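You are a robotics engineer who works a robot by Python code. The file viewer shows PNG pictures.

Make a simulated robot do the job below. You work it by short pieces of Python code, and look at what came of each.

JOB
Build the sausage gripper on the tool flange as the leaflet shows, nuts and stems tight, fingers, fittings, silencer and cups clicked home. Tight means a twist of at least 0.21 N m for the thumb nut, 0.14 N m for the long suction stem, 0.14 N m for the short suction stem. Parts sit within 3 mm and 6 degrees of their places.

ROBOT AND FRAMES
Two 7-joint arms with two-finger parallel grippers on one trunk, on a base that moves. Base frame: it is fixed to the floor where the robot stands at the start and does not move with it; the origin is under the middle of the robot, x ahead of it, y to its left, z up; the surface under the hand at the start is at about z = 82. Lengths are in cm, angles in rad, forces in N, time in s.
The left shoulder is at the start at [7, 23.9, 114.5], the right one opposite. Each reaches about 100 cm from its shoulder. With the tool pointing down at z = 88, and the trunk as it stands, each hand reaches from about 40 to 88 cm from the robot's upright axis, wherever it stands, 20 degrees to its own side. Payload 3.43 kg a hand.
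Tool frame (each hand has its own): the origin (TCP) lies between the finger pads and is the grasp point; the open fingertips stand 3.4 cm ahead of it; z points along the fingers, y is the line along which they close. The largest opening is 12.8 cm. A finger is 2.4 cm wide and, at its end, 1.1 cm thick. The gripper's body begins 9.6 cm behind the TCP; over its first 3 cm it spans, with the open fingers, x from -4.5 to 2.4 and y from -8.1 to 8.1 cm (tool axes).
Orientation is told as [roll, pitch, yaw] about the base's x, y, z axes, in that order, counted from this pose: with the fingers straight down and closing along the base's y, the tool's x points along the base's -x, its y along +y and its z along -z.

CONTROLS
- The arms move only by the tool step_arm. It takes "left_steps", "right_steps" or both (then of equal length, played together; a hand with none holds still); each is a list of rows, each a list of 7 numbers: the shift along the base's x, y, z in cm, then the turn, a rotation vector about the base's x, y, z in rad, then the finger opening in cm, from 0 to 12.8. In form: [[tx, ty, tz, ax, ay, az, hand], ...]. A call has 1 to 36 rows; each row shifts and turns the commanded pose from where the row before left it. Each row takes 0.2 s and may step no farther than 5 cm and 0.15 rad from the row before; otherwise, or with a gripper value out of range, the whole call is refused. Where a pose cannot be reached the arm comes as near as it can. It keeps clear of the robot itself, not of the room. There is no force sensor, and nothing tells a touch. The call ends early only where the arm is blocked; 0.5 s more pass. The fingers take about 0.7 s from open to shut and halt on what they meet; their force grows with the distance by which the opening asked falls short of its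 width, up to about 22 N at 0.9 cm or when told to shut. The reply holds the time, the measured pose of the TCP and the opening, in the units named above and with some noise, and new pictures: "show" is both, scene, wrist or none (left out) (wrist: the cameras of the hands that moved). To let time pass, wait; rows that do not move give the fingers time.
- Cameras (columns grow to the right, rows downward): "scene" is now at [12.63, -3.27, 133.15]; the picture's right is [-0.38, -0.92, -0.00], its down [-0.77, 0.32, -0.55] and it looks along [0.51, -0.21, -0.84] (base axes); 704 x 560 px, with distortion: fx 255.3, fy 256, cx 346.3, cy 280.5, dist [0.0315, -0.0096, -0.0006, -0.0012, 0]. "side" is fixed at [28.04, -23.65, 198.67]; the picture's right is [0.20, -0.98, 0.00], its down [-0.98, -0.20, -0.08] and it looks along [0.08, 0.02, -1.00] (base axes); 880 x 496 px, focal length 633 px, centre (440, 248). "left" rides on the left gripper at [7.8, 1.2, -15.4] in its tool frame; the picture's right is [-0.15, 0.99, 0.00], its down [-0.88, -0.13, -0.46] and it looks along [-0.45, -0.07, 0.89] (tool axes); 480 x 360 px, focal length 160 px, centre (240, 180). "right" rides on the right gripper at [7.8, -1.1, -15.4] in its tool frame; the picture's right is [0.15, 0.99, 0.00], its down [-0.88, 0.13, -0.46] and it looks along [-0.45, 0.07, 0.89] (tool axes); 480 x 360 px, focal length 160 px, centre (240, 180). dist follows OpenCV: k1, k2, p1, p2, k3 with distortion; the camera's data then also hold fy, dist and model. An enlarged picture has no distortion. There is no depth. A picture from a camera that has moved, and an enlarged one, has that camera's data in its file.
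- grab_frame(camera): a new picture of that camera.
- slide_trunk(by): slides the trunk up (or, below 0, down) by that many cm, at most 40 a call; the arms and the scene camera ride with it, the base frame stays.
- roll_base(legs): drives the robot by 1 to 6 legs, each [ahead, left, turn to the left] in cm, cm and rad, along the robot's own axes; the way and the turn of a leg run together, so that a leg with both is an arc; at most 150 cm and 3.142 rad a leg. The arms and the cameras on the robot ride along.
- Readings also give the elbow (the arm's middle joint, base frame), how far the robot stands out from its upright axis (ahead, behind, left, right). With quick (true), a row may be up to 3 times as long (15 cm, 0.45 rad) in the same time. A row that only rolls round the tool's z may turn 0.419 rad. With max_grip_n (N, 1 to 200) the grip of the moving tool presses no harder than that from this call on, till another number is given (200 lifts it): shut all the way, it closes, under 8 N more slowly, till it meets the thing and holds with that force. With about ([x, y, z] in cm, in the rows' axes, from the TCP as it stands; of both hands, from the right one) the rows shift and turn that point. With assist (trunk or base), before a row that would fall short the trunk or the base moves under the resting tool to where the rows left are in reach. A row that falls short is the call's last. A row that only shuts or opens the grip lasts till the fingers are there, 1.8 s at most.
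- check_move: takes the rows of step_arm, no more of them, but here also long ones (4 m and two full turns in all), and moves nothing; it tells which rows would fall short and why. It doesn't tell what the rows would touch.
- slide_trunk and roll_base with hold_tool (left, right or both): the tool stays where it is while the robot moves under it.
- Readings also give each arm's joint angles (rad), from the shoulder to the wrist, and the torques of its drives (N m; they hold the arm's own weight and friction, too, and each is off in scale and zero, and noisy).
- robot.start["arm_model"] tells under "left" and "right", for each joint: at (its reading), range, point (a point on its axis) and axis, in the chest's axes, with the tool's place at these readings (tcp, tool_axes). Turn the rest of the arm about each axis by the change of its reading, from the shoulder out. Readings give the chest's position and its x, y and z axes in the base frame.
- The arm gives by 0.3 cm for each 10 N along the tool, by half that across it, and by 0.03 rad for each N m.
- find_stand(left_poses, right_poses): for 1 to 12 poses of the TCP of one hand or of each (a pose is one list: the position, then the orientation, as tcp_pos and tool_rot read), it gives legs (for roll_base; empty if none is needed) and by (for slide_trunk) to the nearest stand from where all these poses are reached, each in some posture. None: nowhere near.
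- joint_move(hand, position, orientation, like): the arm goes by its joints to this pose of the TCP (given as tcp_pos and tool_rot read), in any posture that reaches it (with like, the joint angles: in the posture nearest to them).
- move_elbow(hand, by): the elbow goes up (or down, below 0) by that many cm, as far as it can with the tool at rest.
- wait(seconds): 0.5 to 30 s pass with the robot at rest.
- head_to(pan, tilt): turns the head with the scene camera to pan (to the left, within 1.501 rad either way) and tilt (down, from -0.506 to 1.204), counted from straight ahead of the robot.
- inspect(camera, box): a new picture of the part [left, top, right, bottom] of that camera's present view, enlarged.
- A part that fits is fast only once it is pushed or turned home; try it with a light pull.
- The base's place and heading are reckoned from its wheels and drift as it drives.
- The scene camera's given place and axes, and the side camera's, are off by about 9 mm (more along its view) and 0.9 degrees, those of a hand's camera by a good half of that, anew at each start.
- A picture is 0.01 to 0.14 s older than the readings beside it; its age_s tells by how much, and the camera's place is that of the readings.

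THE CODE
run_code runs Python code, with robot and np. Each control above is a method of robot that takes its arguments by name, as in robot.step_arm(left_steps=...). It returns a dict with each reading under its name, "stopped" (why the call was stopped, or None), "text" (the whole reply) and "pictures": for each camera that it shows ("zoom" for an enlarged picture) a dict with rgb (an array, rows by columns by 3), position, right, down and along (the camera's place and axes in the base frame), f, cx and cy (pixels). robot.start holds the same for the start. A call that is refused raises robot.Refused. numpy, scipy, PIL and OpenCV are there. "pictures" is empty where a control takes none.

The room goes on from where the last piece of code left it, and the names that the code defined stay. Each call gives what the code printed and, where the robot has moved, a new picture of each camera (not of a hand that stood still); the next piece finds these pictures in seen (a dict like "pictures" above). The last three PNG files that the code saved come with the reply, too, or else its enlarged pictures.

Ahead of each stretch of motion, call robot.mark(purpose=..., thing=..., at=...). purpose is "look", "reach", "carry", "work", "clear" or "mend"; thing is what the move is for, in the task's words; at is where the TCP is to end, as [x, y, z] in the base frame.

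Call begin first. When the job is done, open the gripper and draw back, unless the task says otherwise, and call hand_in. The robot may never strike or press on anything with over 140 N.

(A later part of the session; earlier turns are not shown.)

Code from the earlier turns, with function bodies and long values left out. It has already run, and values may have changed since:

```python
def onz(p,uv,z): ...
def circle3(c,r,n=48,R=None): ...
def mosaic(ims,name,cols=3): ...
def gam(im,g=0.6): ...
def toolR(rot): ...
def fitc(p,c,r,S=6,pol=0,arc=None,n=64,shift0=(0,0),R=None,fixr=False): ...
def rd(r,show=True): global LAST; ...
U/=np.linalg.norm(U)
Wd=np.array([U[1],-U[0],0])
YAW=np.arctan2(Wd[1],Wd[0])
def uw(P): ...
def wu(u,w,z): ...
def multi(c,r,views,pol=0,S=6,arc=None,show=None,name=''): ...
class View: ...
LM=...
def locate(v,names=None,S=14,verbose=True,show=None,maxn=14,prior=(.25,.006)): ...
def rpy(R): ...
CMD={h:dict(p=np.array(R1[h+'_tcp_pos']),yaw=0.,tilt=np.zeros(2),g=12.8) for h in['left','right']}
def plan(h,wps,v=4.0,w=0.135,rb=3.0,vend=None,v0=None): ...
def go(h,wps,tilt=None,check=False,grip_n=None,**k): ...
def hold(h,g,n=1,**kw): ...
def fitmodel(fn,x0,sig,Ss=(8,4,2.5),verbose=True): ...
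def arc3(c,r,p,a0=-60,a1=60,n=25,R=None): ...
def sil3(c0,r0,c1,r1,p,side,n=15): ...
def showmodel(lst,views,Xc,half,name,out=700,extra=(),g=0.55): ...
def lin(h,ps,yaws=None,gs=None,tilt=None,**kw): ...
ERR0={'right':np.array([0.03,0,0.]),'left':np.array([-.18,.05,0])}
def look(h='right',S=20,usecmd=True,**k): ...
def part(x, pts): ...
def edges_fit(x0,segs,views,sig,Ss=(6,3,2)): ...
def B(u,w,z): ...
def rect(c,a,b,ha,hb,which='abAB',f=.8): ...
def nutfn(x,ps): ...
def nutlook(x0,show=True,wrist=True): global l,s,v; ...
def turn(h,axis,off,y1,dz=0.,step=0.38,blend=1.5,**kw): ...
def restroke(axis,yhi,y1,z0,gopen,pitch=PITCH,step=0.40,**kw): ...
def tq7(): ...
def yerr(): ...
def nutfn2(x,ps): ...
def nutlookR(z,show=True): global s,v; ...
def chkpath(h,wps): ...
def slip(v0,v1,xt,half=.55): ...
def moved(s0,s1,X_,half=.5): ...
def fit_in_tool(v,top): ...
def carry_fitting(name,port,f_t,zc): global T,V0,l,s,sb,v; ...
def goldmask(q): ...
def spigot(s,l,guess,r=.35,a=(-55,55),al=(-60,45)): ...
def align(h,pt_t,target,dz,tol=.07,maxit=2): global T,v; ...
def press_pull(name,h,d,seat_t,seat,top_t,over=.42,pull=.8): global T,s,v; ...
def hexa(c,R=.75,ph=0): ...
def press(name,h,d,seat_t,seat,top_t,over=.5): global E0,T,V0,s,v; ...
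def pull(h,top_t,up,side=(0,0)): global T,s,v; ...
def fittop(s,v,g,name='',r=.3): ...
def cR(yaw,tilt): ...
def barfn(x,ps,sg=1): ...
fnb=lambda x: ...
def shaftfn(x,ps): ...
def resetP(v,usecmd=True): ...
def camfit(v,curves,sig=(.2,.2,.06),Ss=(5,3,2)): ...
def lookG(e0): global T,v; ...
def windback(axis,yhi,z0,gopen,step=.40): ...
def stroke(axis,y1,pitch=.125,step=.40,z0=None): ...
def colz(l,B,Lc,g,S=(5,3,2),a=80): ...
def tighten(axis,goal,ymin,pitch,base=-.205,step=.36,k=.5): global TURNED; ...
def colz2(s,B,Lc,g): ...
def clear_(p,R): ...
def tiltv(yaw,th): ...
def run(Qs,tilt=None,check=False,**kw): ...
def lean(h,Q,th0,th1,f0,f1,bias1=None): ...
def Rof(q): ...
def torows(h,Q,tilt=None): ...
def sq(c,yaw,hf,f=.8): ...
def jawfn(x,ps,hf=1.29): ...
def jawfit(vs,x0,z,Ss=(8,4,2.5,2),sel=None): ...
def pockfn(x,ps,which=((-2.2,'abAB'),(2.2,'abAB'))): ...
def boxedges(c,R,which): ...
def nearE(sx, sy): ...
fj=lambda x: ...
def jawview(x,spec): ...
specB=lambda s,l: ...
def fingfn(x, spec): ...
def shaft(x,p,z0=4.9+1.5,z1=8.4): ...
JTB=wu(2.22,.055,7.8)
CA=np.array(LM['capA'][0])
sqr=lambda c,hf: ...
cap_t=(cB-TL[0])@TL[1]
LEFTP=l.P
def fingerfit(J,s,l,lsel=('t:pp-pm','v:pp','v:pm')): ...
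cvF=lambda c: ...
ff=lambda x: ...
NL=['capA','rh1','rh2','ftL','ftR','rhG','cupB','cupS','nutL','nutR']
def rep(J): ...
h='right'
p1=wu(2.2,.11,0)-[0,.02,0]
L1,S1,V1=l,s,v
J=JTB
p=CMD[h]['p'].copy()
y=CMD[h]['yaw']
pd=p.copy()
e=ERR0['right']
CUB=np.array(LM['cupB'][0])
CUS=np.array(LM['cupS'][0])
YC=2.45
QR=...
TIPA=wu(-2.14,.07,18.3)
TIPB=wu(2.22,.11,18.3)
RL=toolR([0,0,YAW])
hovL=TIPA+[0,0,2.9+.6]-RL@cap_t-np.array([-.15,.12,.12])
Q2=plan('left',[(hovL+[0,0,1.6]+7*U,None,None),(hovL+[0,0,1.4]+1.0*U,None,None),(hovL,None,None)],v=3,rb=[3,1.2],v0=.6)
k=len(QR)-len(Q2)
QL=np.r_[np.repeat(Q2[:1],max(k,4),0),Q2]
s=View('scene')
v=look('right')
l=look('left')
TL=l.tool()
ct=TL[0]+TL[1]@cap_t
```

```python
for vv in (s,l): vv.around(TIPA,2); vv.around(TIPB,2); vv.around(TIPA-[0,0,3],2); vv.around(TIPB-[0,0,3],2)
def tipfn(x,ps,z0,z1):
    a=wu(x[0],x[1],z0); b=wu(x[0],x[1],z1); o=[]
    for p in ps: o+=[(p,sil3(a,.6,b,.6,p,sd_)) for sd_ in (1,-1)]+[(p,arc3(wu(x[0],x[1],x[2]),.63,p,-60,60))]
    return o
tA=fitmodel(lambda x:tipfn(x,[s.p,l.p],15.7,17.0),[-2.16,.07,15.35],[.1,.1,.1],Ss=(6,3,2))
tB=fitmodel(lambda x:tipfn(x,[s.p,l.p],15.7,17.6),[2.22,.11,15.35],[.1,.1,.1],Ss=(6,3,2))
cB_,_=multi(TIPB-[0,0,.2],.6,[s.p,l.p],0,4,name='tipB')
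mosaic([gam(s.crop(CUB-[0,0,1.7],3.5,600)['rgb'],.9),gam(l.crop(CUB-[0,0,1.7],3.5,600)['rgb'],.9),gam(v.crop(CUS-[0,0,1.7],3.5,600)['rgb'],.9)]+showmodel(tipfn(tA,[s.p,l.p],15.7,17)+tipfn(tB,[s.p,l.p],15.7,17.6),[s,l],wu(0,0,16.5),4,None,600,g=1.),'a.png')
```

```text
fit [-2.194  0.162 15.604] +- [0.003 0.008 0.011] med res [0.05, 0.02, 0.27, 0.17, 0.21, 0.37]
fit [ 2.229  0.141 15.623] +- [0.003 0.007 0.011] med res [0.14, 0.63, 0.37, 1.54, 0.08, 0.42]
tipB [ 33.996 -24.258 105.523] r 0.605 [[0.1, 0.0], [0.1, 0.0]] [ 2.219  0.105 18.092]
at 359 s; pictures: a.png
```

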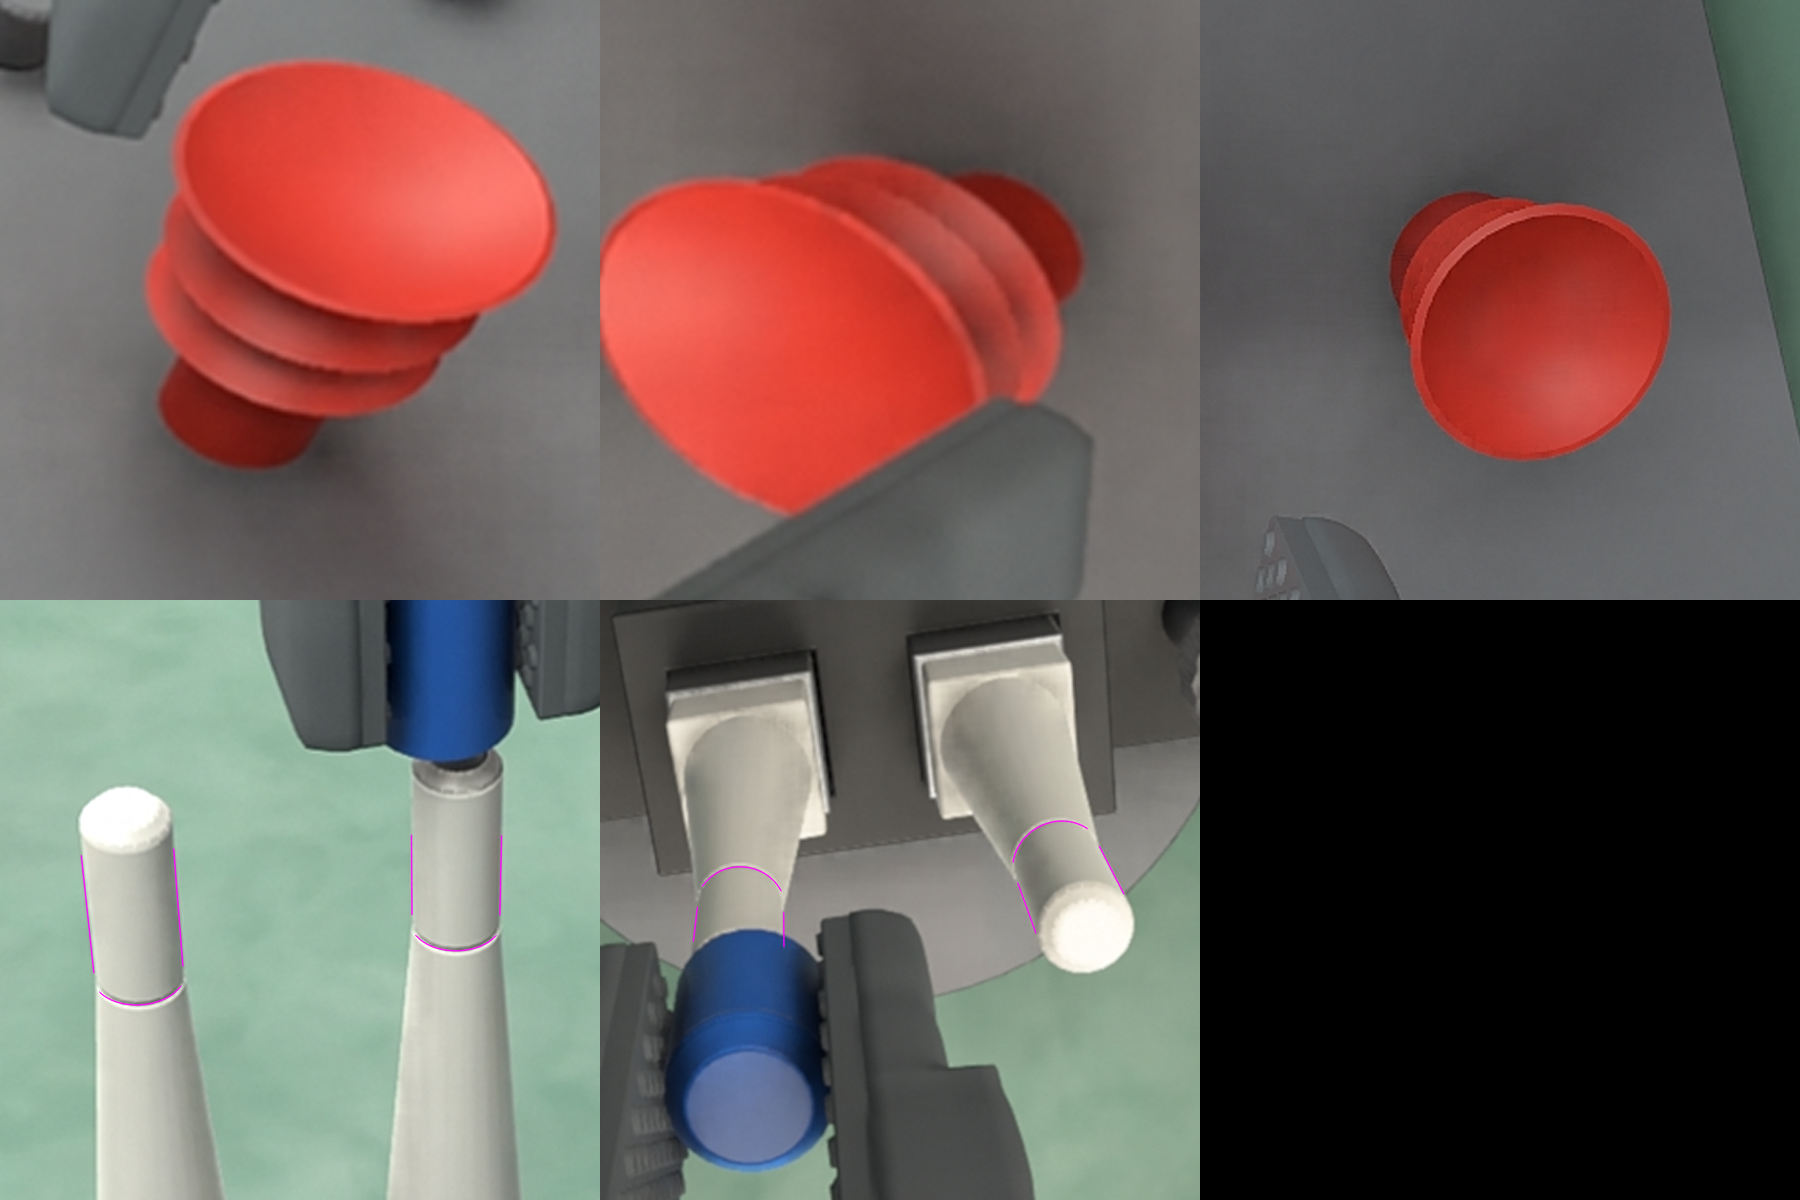

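```python
TIPA=wu(-2.194,.126,18.3); TIPB=wu(2.22,.105,18.3)
T=v.tool(); cr=CMD['right']; cl=CMD['left']
pU=cr['p']+(CUB+[0,0,2.1]-T[0])*[.7,.7,1]
pl=cl['p']-.17*U
QL=np.array([np.r_[cl['p'],cl['yaw'],0]]+[np.r_[cl['p']+(pl-cl['p'])*a_-[0,0,z_],cl['yaw'],0] for a_,z_ in ((.4,.08),(.8,.18),(1,.28),(1,.33),(1,.33))])
QR=np.array([np.r_[cr['p'],cr['yaw'],5.6]]+[np.r_[pU+[0,0,z_],cr['yaw'],g_] for z_,g_ in ((1.8,5.5),(1.0,5.3),(.35,5.1),(0,5.0),(0,4.9))])
robot.mark(purpose='reach',thing='big suction cup (the left hand centres its cap)',at=[float(a) for a in pU])
run({'right':QR,'left':QL},{'right':(-.008,-.004)})
hold('right',0)
LM.pop('cupB'); NL.remove('cupB')
s=View('scene'); locate(s); v=look('right'); T=v.tool(); l=look('left'); TL=l.tool()
ct=TL[0]+TL[1]@cap_t; print('cap bottom off',uw(ct)-uw(TIPA)-[0,0,2.9])
for vv in (s,v): vv.around(CUB,3)
cU,rU=multi(CUB,2.09,[s.p,v.p],0,6,name='big cup rim'); rim_t=(cU-T[0])@T[1]; print('rim in tool',rim_t); VU=v
mosaic(showmodel([],[s],TIPA+[0,0,1],3,None,640,extra=[circle3(ct,.68),circle3(ct-[0,0,2.9],.95),circle3(TIPA-[0,0,.2],.6)],g=.9)+showmodel([],[s,v],CUB-[0,0,1.5],4,None,640,extra=[circle3(cU,2.1),circle3(CUB-[0,0,3.575],.9)],g=.9),'a.png')
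```

```text
right t 360.9 rows 5 cmd [ 30.706 -62.895  89.135   2.45    4.9  ] read-cmd [0.114 0.015 0.055] rot [0.002, 0.005, 2.452] grip 4.85 
  q [1.538, 1.515, -1.571, 2.053, 1.545, -1.541, -1.916] tq [10.61, -0.55, 7.29, -1.14, 0.16, -0.26, -0.2] chest [-12.49, -10.42, 114.12]
left t 360.9 rows 5 cmd [ 33.415 -28.845 109.831  -0.158   0.   ] read-cmd [-0.155  0.285  0.069] rot [-0.001, -0.001, -0.159] grip 1.81 
  q [1.977, -0.115, -1.499, 1.524, -1.171, 1.604, -1.641] tq [21.2, 3.17, 9.54, -2.33, -0.1, -0.05, -0.07] chest [-12.49, -10.42, 114.12]
right t 361.7 rows 1 cmd [ 30.706 -62.895  89.135   2.45    0.   ] read-cmd [0.154 0.005 0.085] rot [0.002, 0.001, 2.454] grip 4.01 
  q [1.538, 1.515, -1.571, 2.047, 1.548, -1.541, -1.92] tq [9.73, 0.46, 6.73, -1.33, -0.11, -0.17, -0.23] chest [-12.49, -10.41, 114.12]
scene loc [-0.04   0.023 -0.014] [ 0.285  0.33  -0.523] capA:0.3 rh1:0.1 rh2:0.0 nutL:0.2 nutR:0.3 rhG:0.1 ftL:0.1 ftR:0.0
right loc [-0.049 -0.069 -0.049] [ 1.137 -1.15   1.178] cupS:0.0 rhG:0.0
right TCP [ 30.858 -62.889  89.139] uw [-36.424   3.103   1.709] err [0.152 0.006 0.004] tilt/yaw err [1.354 2.055 2.427]
left loc [ 0.205  0.091 -0.074] [ 3.208 -1.519  0.592] rim:0.1 rh1:0.1 rh2:0.1 nutL:0.2 nutR:0.2 rhG:0.1 ftL:0.1 ftR:0.1
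left TCP [ 33.244 -28.624 109.932] uw [-2.212  0.052 22.501] err [-0.171  0.221  0.1  ] tilt/yaw err [-1.609  2.325 -1.764]
cap bottom off [-0.021 -0.095  0.25 ]
big cup rim [ 30.854 -62.869  86.949] r 2.097 [[0.2, 0.0], [-0.3, -0.1]] [-36.405   3.096  -0.482]
rim in tool [-0.02  -0.016  2.19 ]
at 362 s; pictures: scene, right, left, side, a.png
```

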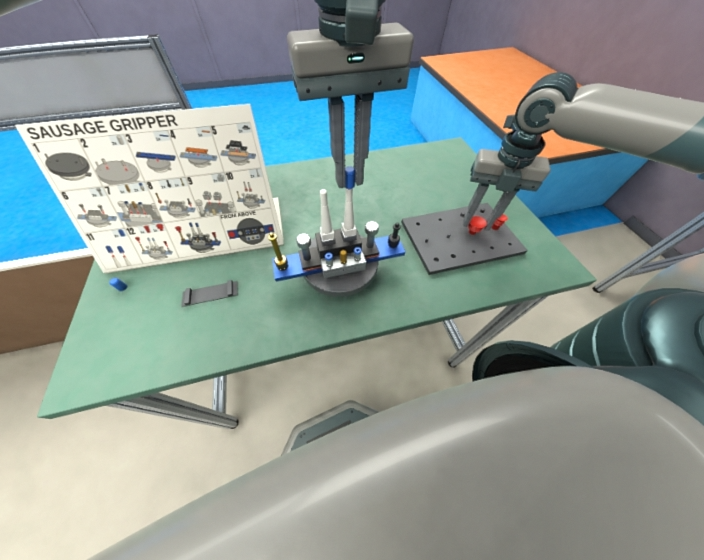

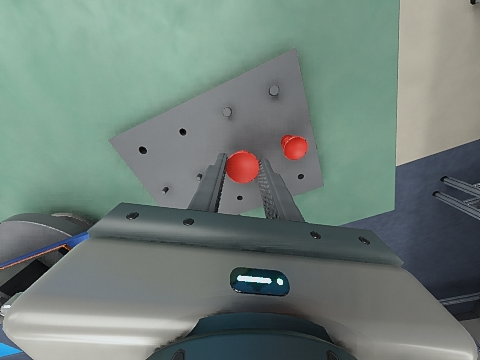

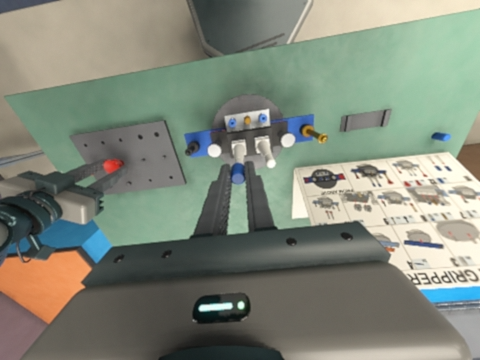

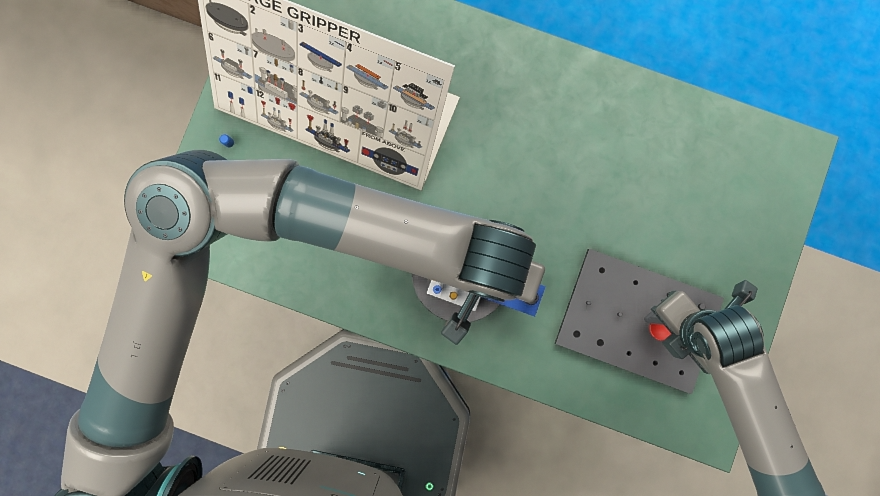

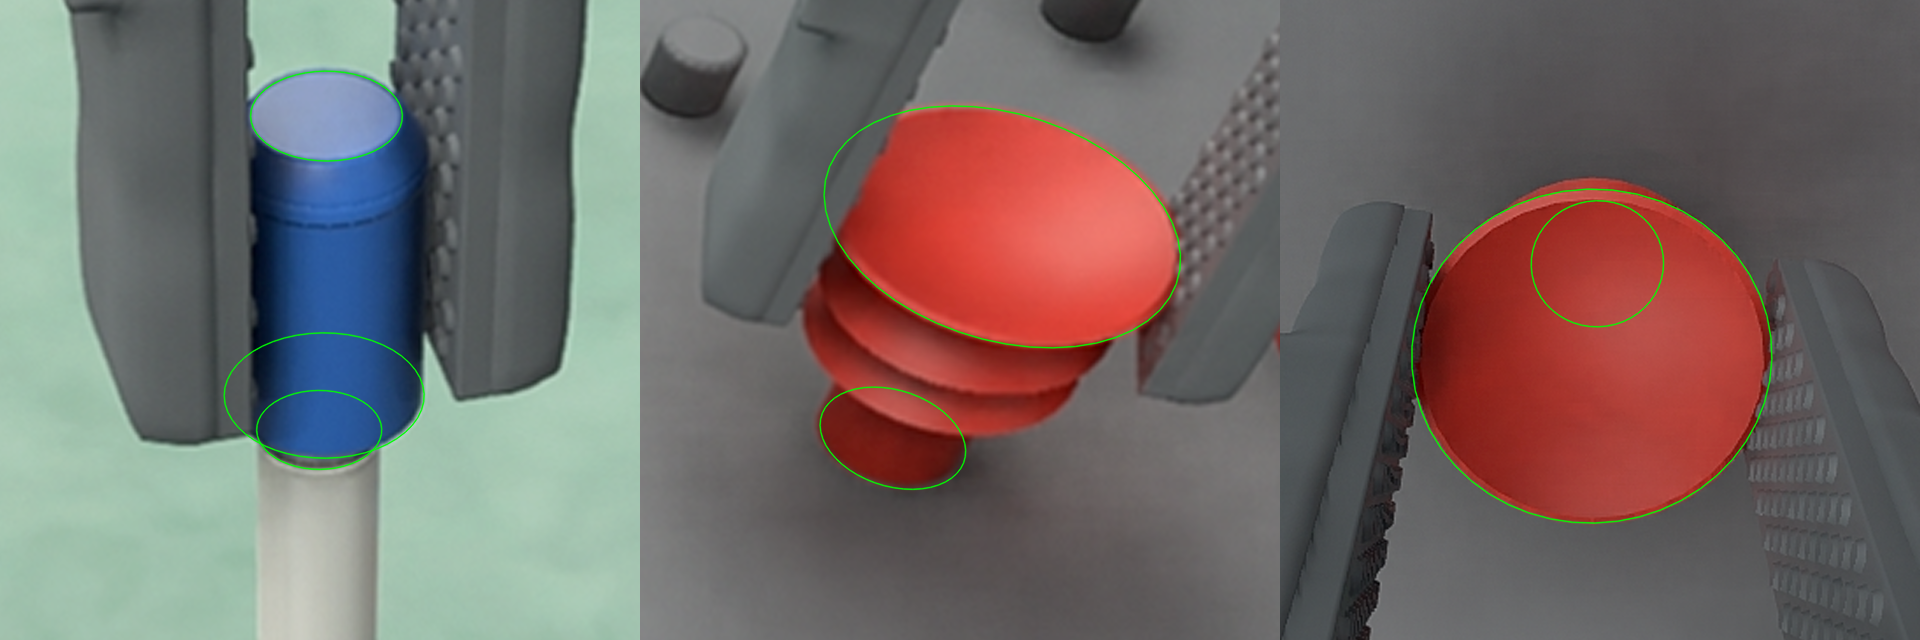

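```python
L0=l; E0=l.err.copy(); p0=CMD['left']['p']+.035*Wd
robot.mark(purpose='work',thing='first cap onto the right finger',at=[float(a) for a in p0-[0,0,2.9]])
lin('left',[p0-[0,0,z_] for z_ in (.2,.5,.95,1.55,2.15,2.6,2.9)])
s=View('scene'); locate(s,verbose=False); l=look('left',usecmd=False); TL=l.tool()
ct=TL[0]+TL[1]@cap_t; print('cap top',uw(ct),'cap bottom off',uw(ct)-uw(TIPA)-[0,0,2.9],'push',l.err-E0,'slip',slip(L0,l,cap_t))
showmodel([],[s,l],TIPA-[0,0,1.5]+1.5*U,4.2,'a.png',640,extra=[circle3(ct,.68),circle3(ct-[0,0,2.9],.95)],g=.9); pass
```

```text
left t 363.5 rows 7 cmd [ 33.45  -28.851 106.931  -0.158   0.   ] read-cmd [-0.03   0.211  0.369] rot [-0.001, -0.001, -0.159] grip 1.81 
  q [1.941, -0.113, -1.527, 1.553, -1.204, 1.573, -1.625] tq [19.63, 1.91, 8.55, -2.06, -0.25, -0.08, 0.07] chest [-12.51, -10.41, 114.13]
left loc [ 0.045 -0.001 -0.009] [ 3.895 -2.198  0.113] rim:0.2 rh1:0.1 rh2:0.1 nutL:0.3 nutR:0.3 rhG:0.1 ftL:0.1 ftR:0.1
left TCP [ 33.358 -28.615 107.275] uw [-2.184  0.163 19.844] err [-0.091  0.236  0.344] tilt/yaw err [-2.326  3.123 -1.655]
cap top [-2.189  0.141 18.794] cap bottom off [ 0.005  0.015 -2.406] push [0.079 0.015 0.243] slip (array([0., 0.]), 0.9977052211761475)
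at 364 s; pictures: scene, left, side, a.png
```

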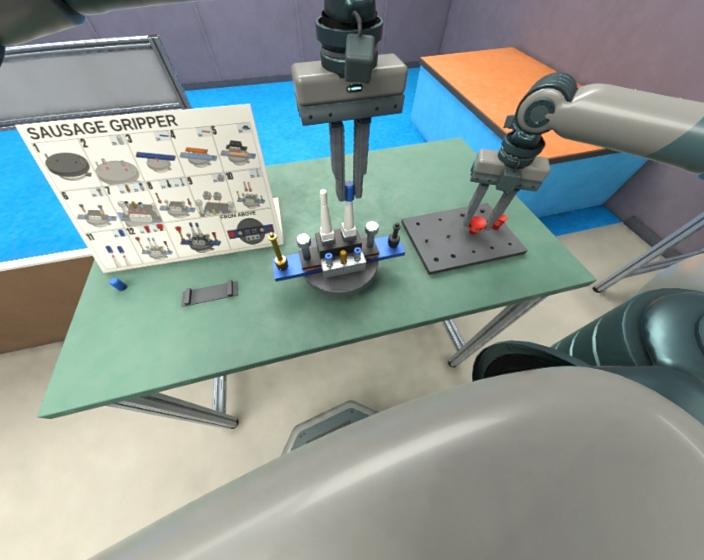

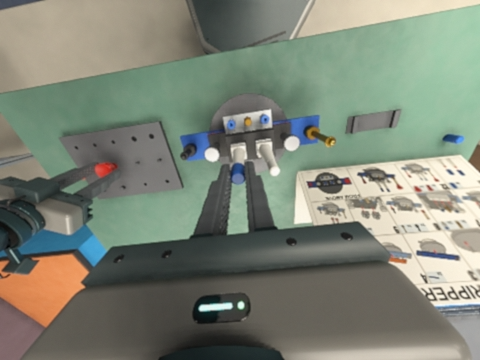

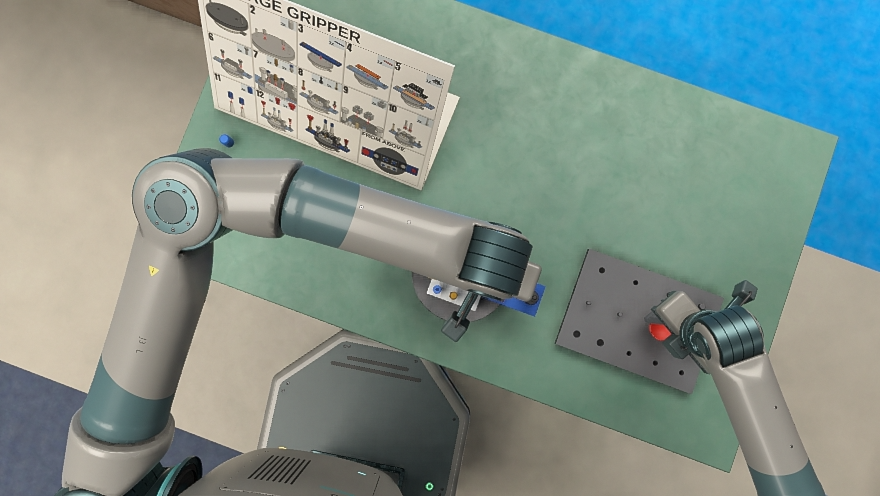

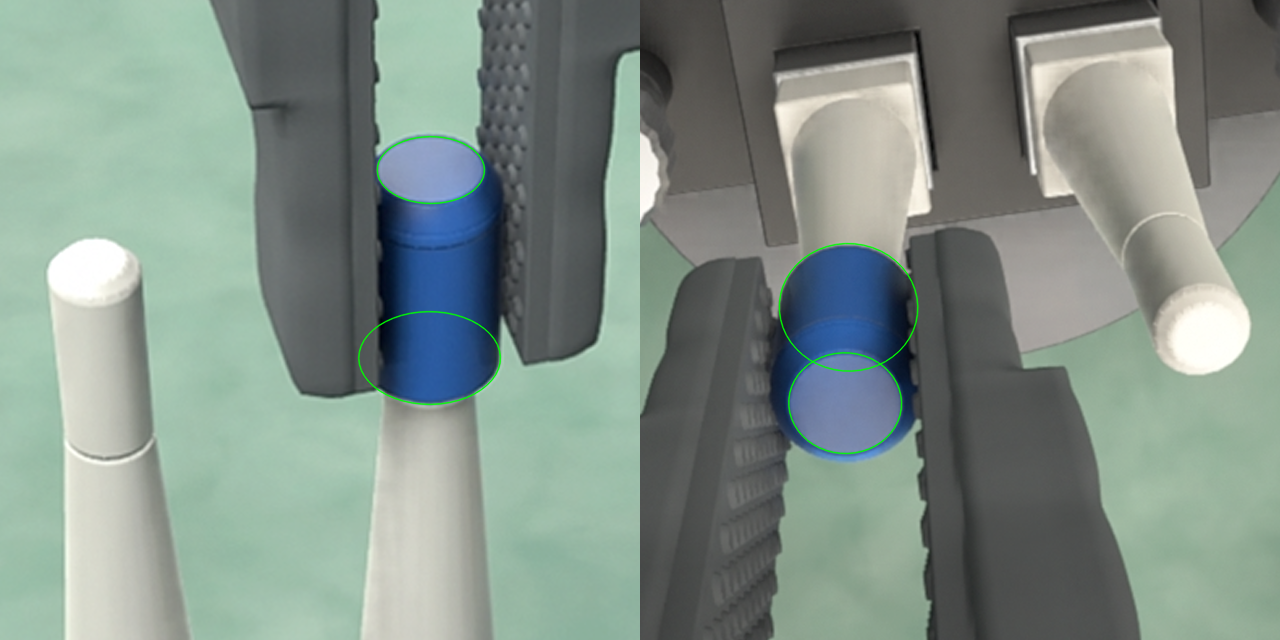

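```python
cl=CMD['left']; pl=cl['p'].copy(); y=cl['yaw']
robot.mark(purpose='clear',thing='first cap',at=[float(a) for a in pl+[0,0,4.5]])
run({'left':np.array([np.r_[pl,y,0],np.r_[pl+[0,0,.15],y,0],np.r_[pl+[0,0,.15],y,2.7]])})
pl=cl['p'].copy(); eC=np.array([-.22,.2,.15])
wps=[(pl+[0,0,3.0],None,2.8),(pl+[0,0,4.6]+1.0*U,None,3.0),(pl+[0,0,4.4]+14*U,None,3.4),(CA+[-1.5,-3,12]-eC,None,3.6),(CA+[0,0,4.2]-eC,None,3.6)]
robot.mark(purpose='reach',thing='second cap',at=[float(a) for a in wps[-1][0]])
go('left',wps,rb=[.5,1.5,6,4],v0=1.0)
s=View('scene'); locate(s); l=View('left'); resetP(l,False); TL=l.tool(); l.around(CA,2)
f=fitc(l.p,CA,.68,S=16,pol=-1); cB=np.array(onz(l.p,f['uv'],CA[2])).reshape(3); print('cap seen at',uw(cB)-uw(CA),f['r'],f['q'],'cap-TCP',uw(cB)-uw(TL[0]))
mosaic(showmodel([],[s],TIPA-[0,0,5]+2*U,8,None,640,extra=[circle3(TIPA+[0,0,.5],.68)],g=.9)+showmodel([],[l],CA,4,None,640,extra=[circle3(cB,.68)],g=.9),'a.png')
```

```text
left t 364.4 rows 2 cmd [ 33.45  -28.851 107.081  -0.158   2.7  ] read-cmd [-0.16   0.301  0.129] rot [-0.001, 0.001, -0.159] grip 2.72 
  q [1.941, -0.115, -1.527, 1.552, -1.204, 1.573, -1.623] tq [20.66, 3.68, 9.64, -2.04, -0.2, -0.11, 0.06] chest [-12.5, -10.41, 114.12]
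left t 369.5 rows 19 cmd [49.571 20.825 88.86  -0.158  3.6  ] read-cmd [-0.331 -0.085  0.14 ] rot [-0.002, 0.001, -0.163] grip 3.62 
  q [1.602, 0.871, -1.662, 1.728, -1.56, 1.497, -2.447] tq [21.83, -2.07, 10.73, 0.14, -0.02, -0.03, 0.02] chest [-12.46, -10.33, 114.48]
scene loc [-0.063  0.019  0.005] [ 0.23   0.692 -0.677] rh1:0.1 rh2:0.0 nutL:0.1 nutR:0.2 rhG:0.0 ftL:0.1 ftR:0.0
cap seen at [-0.195  0.14   0.   ] 0.6667723686584031 0.984375 cap-TCP [ 0.104  0.204 -4.19 ]
at 369 s; pictures: scene, left, side, a.png
```

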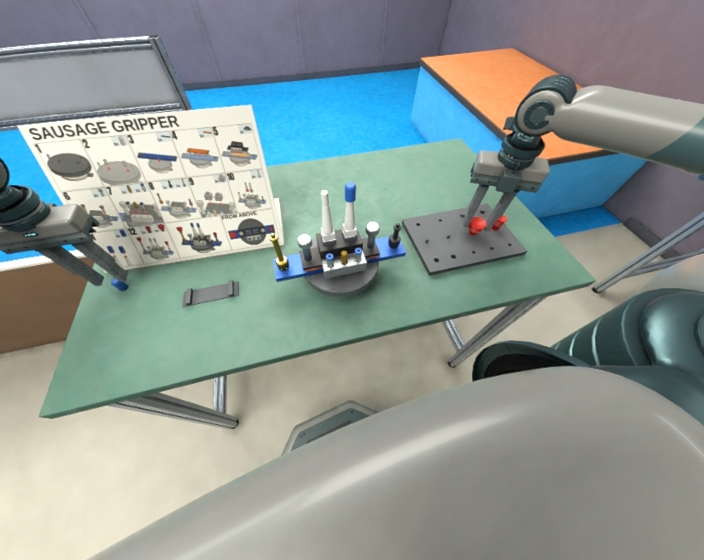

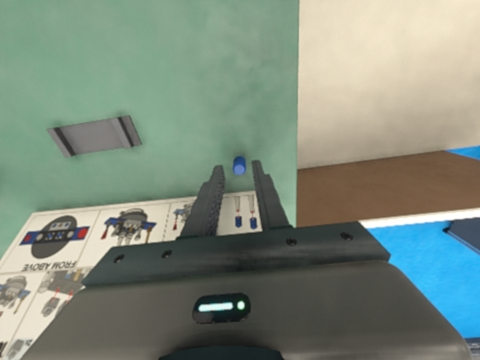

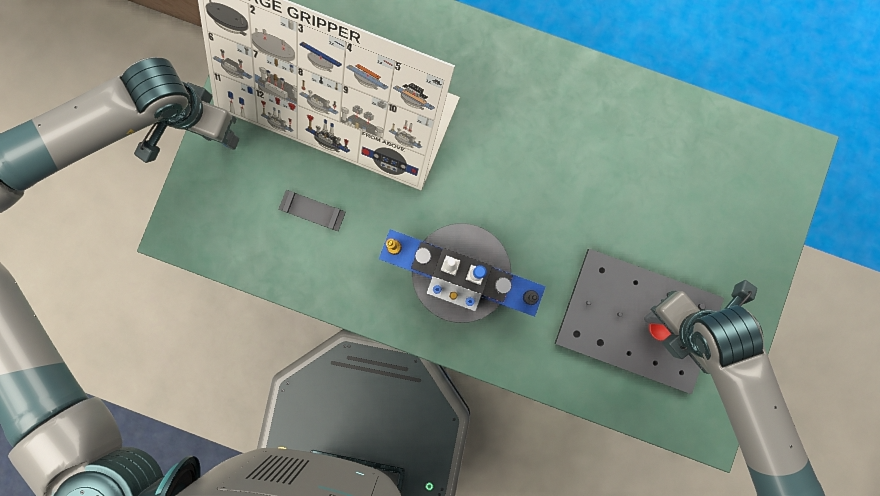

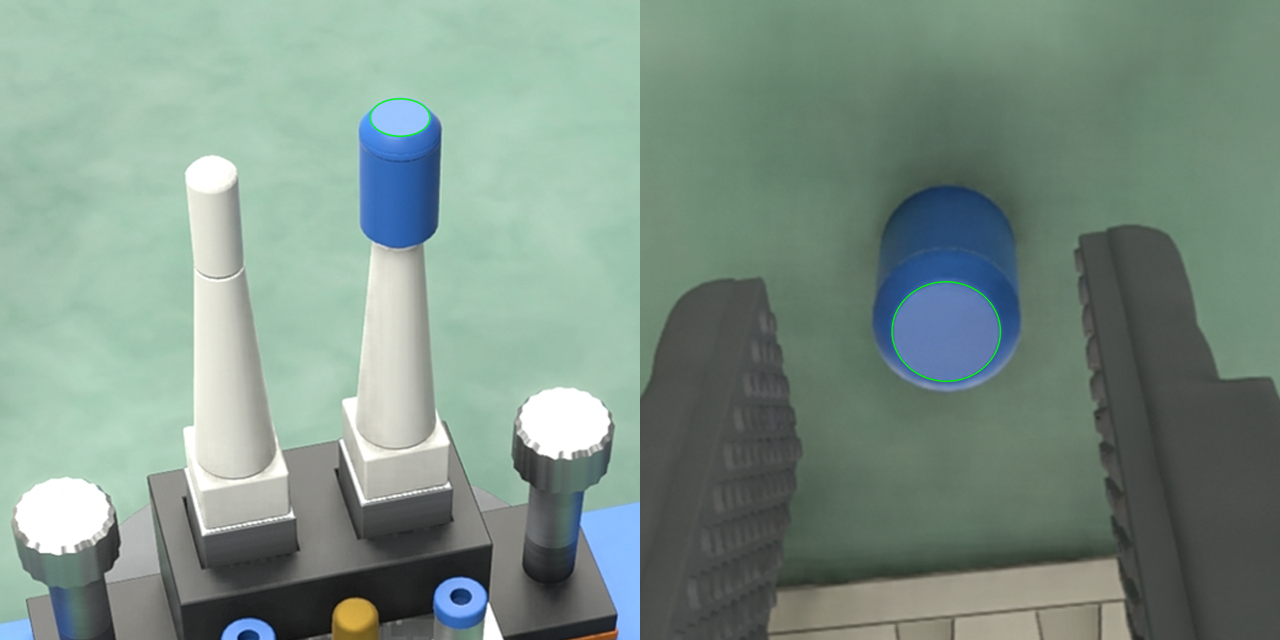

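```python
cl=CMD['left']; pC=cl['p']+.07*U+.14*Wd; pC[2]=85.72
robot.mark(purpose='reach',thing='second cap',at=[float(a) for a in pC])
run({'left':np.array([np.r_[cl['p'],cl['yaw'],3.6]]+[np.r_[pC+[0,0,z_],cl['yaw'],g_] for z_,g_ in ((2.4,3.4),(1.45,3.2),(.6,3.0),(.12,2.8),(0,2.6))])})
hold('left',0)
LM.pop('capA'); NL.remove('capA')
l=View('left'); resetP(l,False); TL=l.tool(); l.around(CA,2)
f=fitc(l.p,cB,.68,S=16,pol=-1); cB=np.array(onz(l.p,f['uv'],CA[2])).reshape(3); cap_t=(cB-TL[0])@TL[1]; print('cap top in tool',cap_t,f['r'],f['q']); LC=l
assert 1.7<LAST['left_grip_width']<1.95
hovL=TIPB+[0,0,2.9+.5]-RL@cap_t-np.array([-.1,.25,.1])
wps=[(pC+[0,0,4],None,None),(pC+[-5,-9,19],None,None),(hovL+[0,0,1.8]+7*U,None,None),(hovL+[0,0,1.5]+.8*U,None,None),(hovL,None,None)]
robot.mark(purpose='carry',thing='second cap',at=[float(a) for a in hovL])
go('left',wps,rb=[2,8,3,1.2],v0=1.0)
s=View('scene'); locate(s); l=look('left'); TL=l.tool()
ct=TL[0]+TL[1]@cap_t
for vv in (s,l): vv.around(ct,2); vv.around(TIPB-[0,0,2],2.5)
c_,_=multi(ct,.68,[s.p,l.p],-1,6,name='cap top'); print('tool',(c_-TL[0])@TL[1])
tB=fitmodel(lambda x:tipfn(x,[s.p,l.p],15.7,17.0),[2.22,.14,15.62],[.1,.1,.02],Ss=(6,3,2))
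print('cap bottom off',uw(ct)-uw(TIPB)-[0,0,2.9])
showmodel([],[s,l],TIPB+[0,0,1]-1.5*U,4.5,'a.png',640,extra=[circle3(ct,.68),circle3(ct-[0,0,2.9],.95),circle3(TIPB-[0,0,.2],.6)],g=.9); pass
```

```text
left t 371.2 rows 5 cmd [49.72  20.872 85.72  -0.158  2.6  ] read-cmd [-0.22   0.048  0.18 ] rot [0.0, 0.003, -0.163] grip 2.63 
  q [1.553, 0.86, -1.674, 1.709, -1.597, 1.457, -2.454] tq [22.3, -1.5, 10.18, 0.29, 0.04, 0.12, 0.01] chest [-12.46, -10.33, 114.48]
left t 371.8 rows 1 cmd [49.72  20.872 85.72  -0.158  0.   ] read-cmd [-0.24   0.028  0.22 ] rot [-0.004, -0.003, -0.163] grip 1.82 
  q [1.553, 0.864, -1.672, 1.716, -1.6, 1.452, -2.45] tq [21.16, -0.61, 10.56, 1.31, -0.14, -0.09, 0.08] chest [-12.47, -10.33, 114.47]
cap top in tool [ 0.109 -0.006  1.129] 0.6763077302247531 0.71875
left t 376.8 rows 19 cmd [ 34.204 -24.517 110.16   -0.158   0.   ] read-cmd [-0.154  0.187 -0.01 ] rot [-0.001, 0.0, -0.164] grip 1.82 
  q [1.977, -0.017, -1.506, 1.616, -1.162, 1.602, -1.649] tq [21.2, 2.74, 9.76, -1.89, -0.03, 0.03, 0.02] chest [-12.36, -10.57, 114.44]
scene loc [-0.046  0.014 -0.003] [ 0.197  0.632 -0.515] rh1:0.1 rh2:0.0 nutL:0.1 nutR:0.2 rhG:0.0 ftL:0.1 ftR:0.0
left loc [0.036 0.092 0.014] [ 4.362  0.636 -2.831] rim:0.1 rh1:0.1 rh2:0.1 nutL:0.2 nutR:0.1 rhG:0.2 ftL:0.1 ftR:0.2
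left TCP [ 34.018 -24.427 110.173] uw [ 2.055  0.154 22.742] err [-0.186  0.09   0.013] tilt/yaw err [-1.1    4.431 -2.736]
cap top [ 33.894 -24.408 109.078] r 0.670 [[-0.0, 0.0], [-0.0, 0.0]] [ 2.054  0.028 21.648]
tool [0.121 0.    1.095]
fit [ 2.216  0.163 15.597] +- [0.003 0.009 0.012] med res [0.24, 0.09, 0.27, 1.24, 0.32, 0.35]
cap bottom off [-0.172 -0.064  0.414]
at 377 s; pictures: scene, left, side, a.png
```

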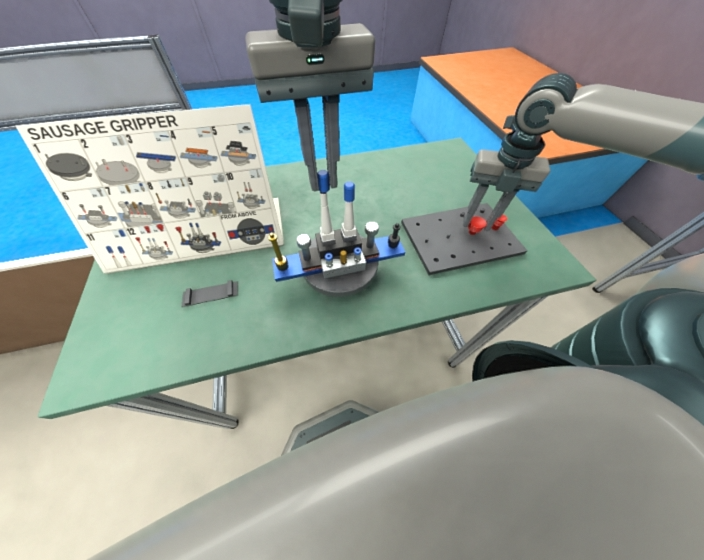

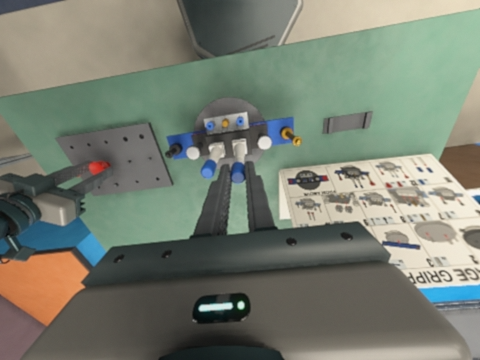

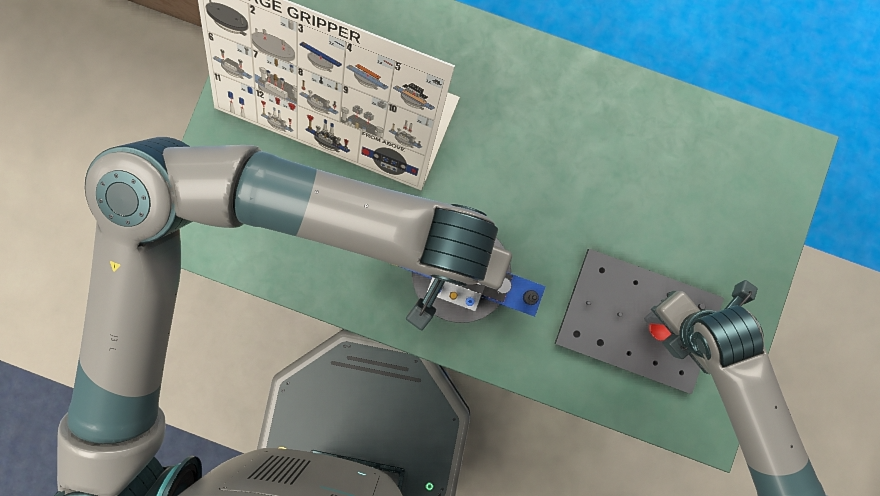

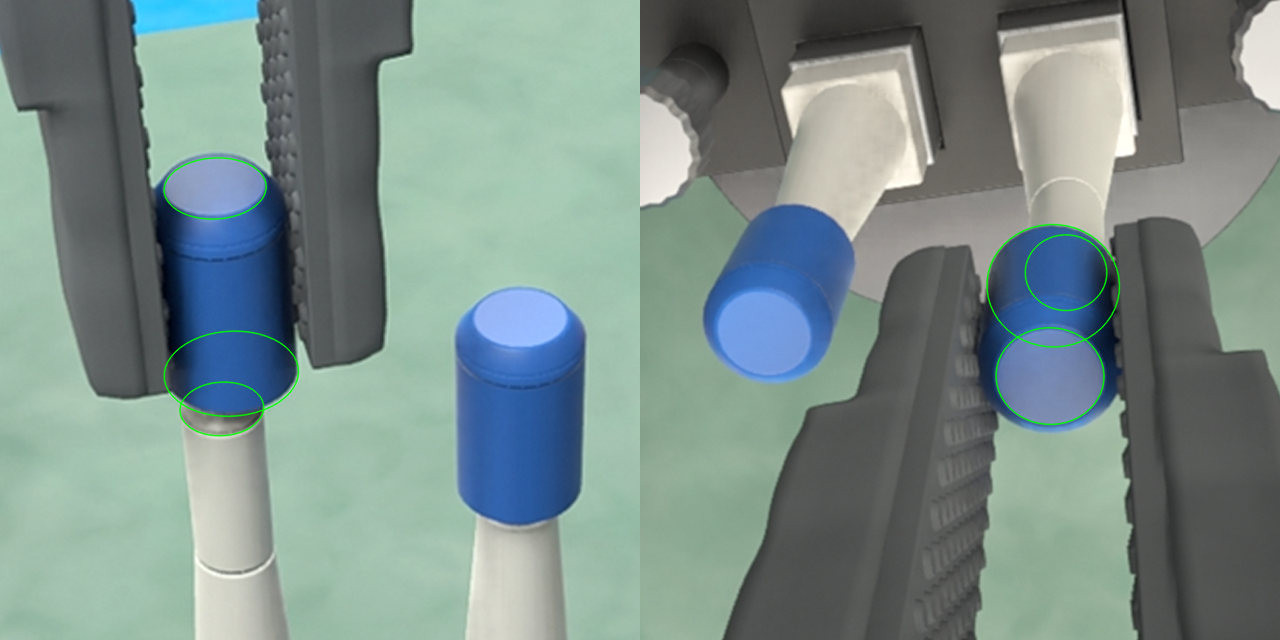

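```python
cap_t=(c_-TL[0])@TL[1]; p0=CMD['left']['p'].copy(); d=.11*U+.06*Wd
robot.mark(purpose='work',thing='second cap onto the left finger',at=[float(a) for a in p0+d-[0,0,3.1]])
lin('left',[p0+d*.7-[0,0,.12],p0+d-[0,0,.25]])
l=look('left',verbose=False); TL=l.tool(); ct=TL[0]+TL[1]@cap_t; o=uw(ct)-uw(TIPB)-[0,0,2.9]; print('cap bottom off',o)
if np.hypot(*o[:2])<.13:
    L0=l; l.around(ct,1.5); E0=l.err.copy(); p0=CMD['left']['p']-.4*(o[0]*U+o[1]*Wd); tot=o[2]+2.4+.27
    lin('left',[p0-[0,0,z_] for z_ in (.2,.5,.95,1.55,2.15,tot-.3,tot)])
    l=look('left',usecmd=False); TL=l.tool(); ct=TL[0]+TL[1]@cap_t
    print('cap top',uw(ct),'cap bottom off',uw(ct)-uw(TIPB)-[0,0,2.9],'push',l.err-E0,'slip',slip(L0,l,cap_t))
s=View('scene'); locate(s,verbose=False)
showmodel([],[s,l],TIPB-[0,0,1.5]-1.5*U,4.2,'a.png',640,extra=[circle3(ct,.68),circle3(ct-[0,0,2.9],.95)],g=.9); pass
```

```text
left t 377.4 rows 2 cmd [ 34.28  -24.418 109.91   -0.158   0.   ] read-cmd [-0.24   0.068  0.16 ] rot [-0.001, 0.002, -0.164] grip 1.82 
  q [1.976, -0.014, -1.506, 1.616, -1.164, 1.602, -1.649] tq [21.09, 2.79, 9.67, -2.41, -0.17, -0.09, -0.01] chest [-12.36, -10.57, 114.44]
left TCP [ 34.089 -24.309 110.099] uw [ 2.183  0.206 22.668] err [-0.191  0.11   0.189] tilt/yaw err [-1.361  4.971 -2.418]
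cap bottom off [-0.038 -0.026  0.373]
left t 379.1 rows 7 cmd [ 34.293 -24.405 106.867  -0.158   0.   ] read-cmd [-0.283  0.175  0.403] rot [-0.002, 0.003, -0.161] grip 1.82 
  q [1.939, -0.009, -1.532, 1.658, -1.203, 1.567, -1.627] tq [18.88, 1.94, 7.89, -1.51, 0.08, 0.09, 0.05] chest [-12.37, -10.57, 114.45]
left loc [ 0.092  0.079 -0.027] [ 2.615  0.219 -0.233] rim:0.2 rh1:0.0 rh2:0.1 nutL:0.2 nutR:0.2 rhG:0.1 ftL:0.1 ftR:0.2
left TCP [ 34.055 -24.143 107.307] uw [ 2.341  0.146 19.876] err [-0.238  0.262  0.44 ] tilt/yaw err [-1.539  5.577 -2.232]
cap top [ 2.34   0.018 18.782] cap bottom off [ 0.12  -0.087 -2.418] push [-0.047  0.152  0.252] slip (array([0., 0.]), 0.997015655040741)
at 379 s; pictures: scene, left, side, a.png
```

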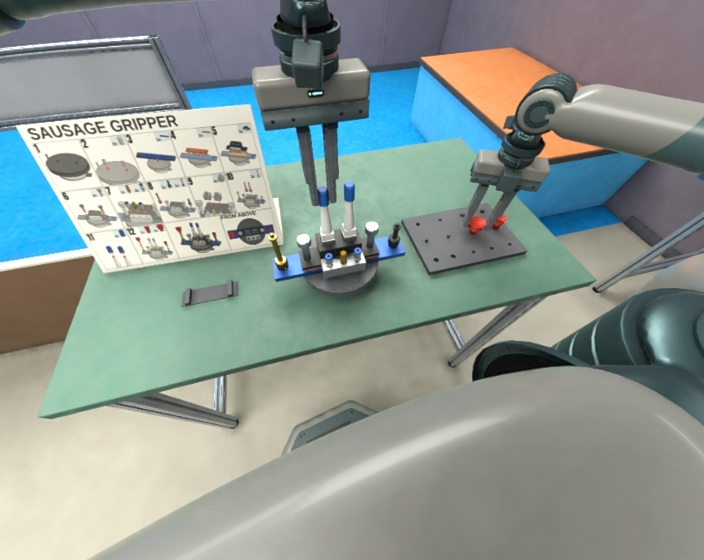

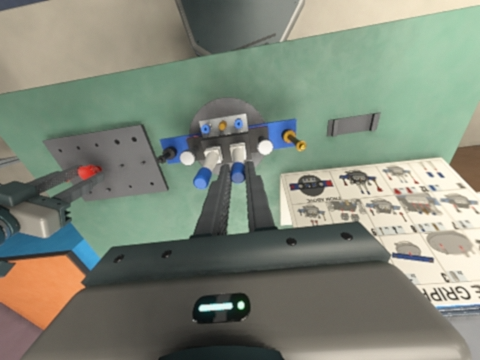

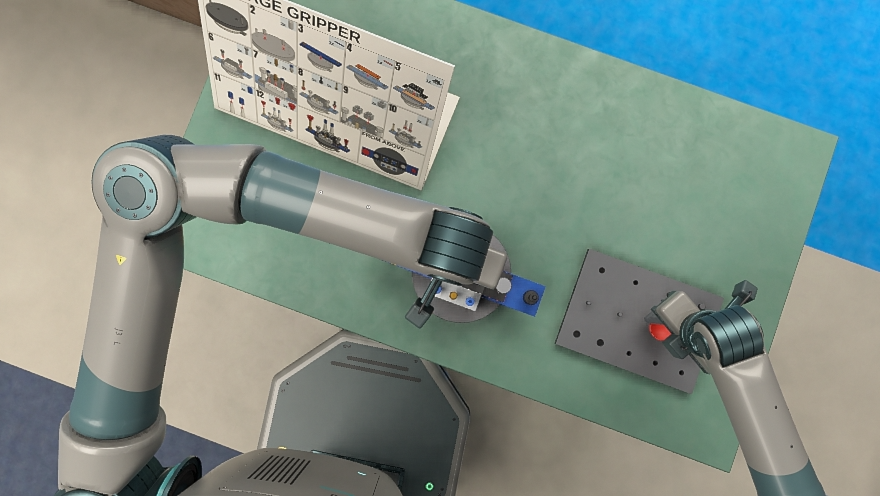

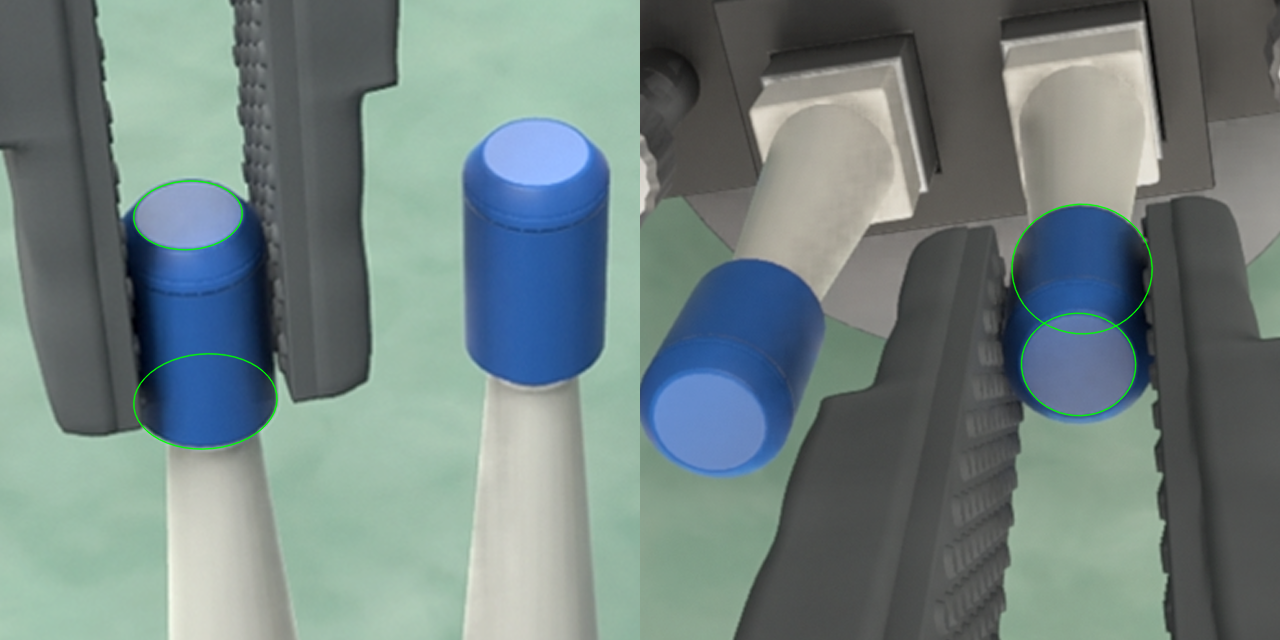

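```python
cl=CMD['left']; pl=cl['p'].copy(); y=cl['yaw']; e=ERR0['right']
robot.mark(purpose='clear',thing='second cap',at=[float(a) for a in wu(36,0,21)])
run({'left':np.array([np.r_[pl,y,0],np.r_[pl+[0,0,.2],y,0],np.r_[pl+[0,0,.2],y,2.6]])})
pl=cl['p'].copy()
QL=plan('left',[(pl+[0,0,3.0],None,2.7),(pl+[0,0,4.4]+1.0*U,None,3.0),(wu(14,0,24),None,3.6),(wu(36,0,21),None,4.0)],rb=[.5,1.5,4],v0=1.0)
CG=wu(12.45,-.025,10.285); CK=wu(-12.55,-.012,6.79); RC=toolR([0,0,YC]); baseU_t=rim_t+[0,0,3.575]
hov=CG+[0,0,.85+.5]-RC@baseU_t-e; p=CMD['right']['p'].copy()
QR=plan('right',[(p+[0,0,2.6],None,None),(wu(-22,7.5,17.5)-e,None,None),(wu(12.8,7.8,19)-e,None,None),(hov+[0,0,1.4],None,None),(hov,None,None)],rb=[1,7,5,1.2],v0=.8,v=3.8)
QR=np.r_[QR[:1],QR[:1],QR]
print(len(QR),len(QL),[round(float(np.linalg.norm(QR[min(i,len(QR)-1),:2]-QL[min(i,len(QL)-1),:2]))) for i in range(len(QR))])
print('cap clearance',min(np.hypot(*(uw(q[:3])[:2]-[uu,.1])) for q in QR for uu in (2.2,-2.2)))
run({'right':QR,'left':QL},check=True)
robot.mark(purpose='carry',thing='big suction cup',at=[float(a) for a in hov])
run({'right':QR,'left':QL},{'right':(-.002,-.002)})
s=View('scene'); locate(s); v=look('right'); T=v.tool(); l=look('left'); LEFTP=l.P
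rt=T[0]+T[1]@rim_t; bt=T[0]+T[1]@baseU_t; print('cup base off',uw(bt)-uw(CG))
showmodel([],[s,l,v],CG+[0,0,2.5],3.8,'a.png',640,extra=[circle3(rt,2.1),circle3(bt,.9),circle3(CG,.8)],g=.8); pass
```

```text
left t 379.7 rows 2 cmd [ 34.293 -24.405 107.067  -0.158   2.6  ] read-cmd [-0.163  0.215  0.133] rot [-0.002, 0.005, -0.161] grip 2.6 
  q [1.937, -0.009, -1.534, 1.656, -1.204, 1.567, -1.628] tq [22.02, 2.77, 9.91, -2.48, -0.07, 0.1, -0.01] chest [-12.35, -10.57, 114.43]
23 14 [39, 39, 39, 43, 46, 47, 48, 49, 50, 50, 49, 48, 46, 43, 39, 36, 32, 28, 25, 24, 24, 24, 24]
cap clearance 7.551703995655053
right 22 rows: right hand would fall short: row 15, 16, 17, 18, 19, 20, 21, 22 (row 15: the arm would meet the other arm; short by 2.5 cm and 0.0 rad; the last pose is in reach with the trunk moved by 30.0 cm; with assist the robot looks for a place from which the rows are in reach)
left 22 rows: every row is in reach
right t 385.5 rows 22 cmd [ 35.457 -14.159 104.831   2.45    0.   ] read-cmd [-0.007  0.129 -0.111] rot [0.004, 0.0, 2.454] grip 4.01 
  q [1.84, 0.394, -1.492, 1.993, 1.871, -1.634, -0.836] tq [21.99, -0.55, 6.46, -3.26, 0.02, -0.11, -0.27] chest [-12.18, -10.04, 114.3]
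left t 385.5 rows 22 cmd [ 39.223   9.117 108.431  -0.158   4.   ] read-cmd [-0.053  0.103  0.109] rot [0.002, -0.002, -0.161] grip 3.97 
  q [1.904, 0.737, -1.497, 1.986, -1.229, 1.737, -2.012] tq [19.32, -4.66, 9.53, -1.71, -0.1, 0.05, -0.02] chest [-12.18, -10.04, 114.3]
scene loc [-0.037  0.     0.013] [ 0.104  0.416 -0.406] cupS:0.8 rh1:0.1 rh2:0.1 nutL:0.1 nutR:0.1 rhG:0.1 ftL:0.2 ftR:0.0
right loc [-0.204 -0.151 -0.079] [-3.164 -1.427  2.147] rim:0.5 rh1:0.0 rh2:0.1 ftL:0.6
right TCP [ 35.708 -14.027 104.857] uw [12.591  0.182 17.426] err [0.251 0.132 0.026] tilt/yaw err [ 4.143 -3.173  1.438]
left loc [0.056 0.029 0.021] [-0.201  0.071 -0.64 ] rh1:0.0 ftL:0.1 ftR:0.1
left TCP [ 39.056   9.21  108.447] uw [36.066 -0.179 21.017] err [-0.166  0.093  0.017] tilt/yaw err [ 1.742 -2.166 -1.928]
cup base off [0.154 0.17  1.376]
at 386 s; pictures: scene, right, left, side, a.png
```

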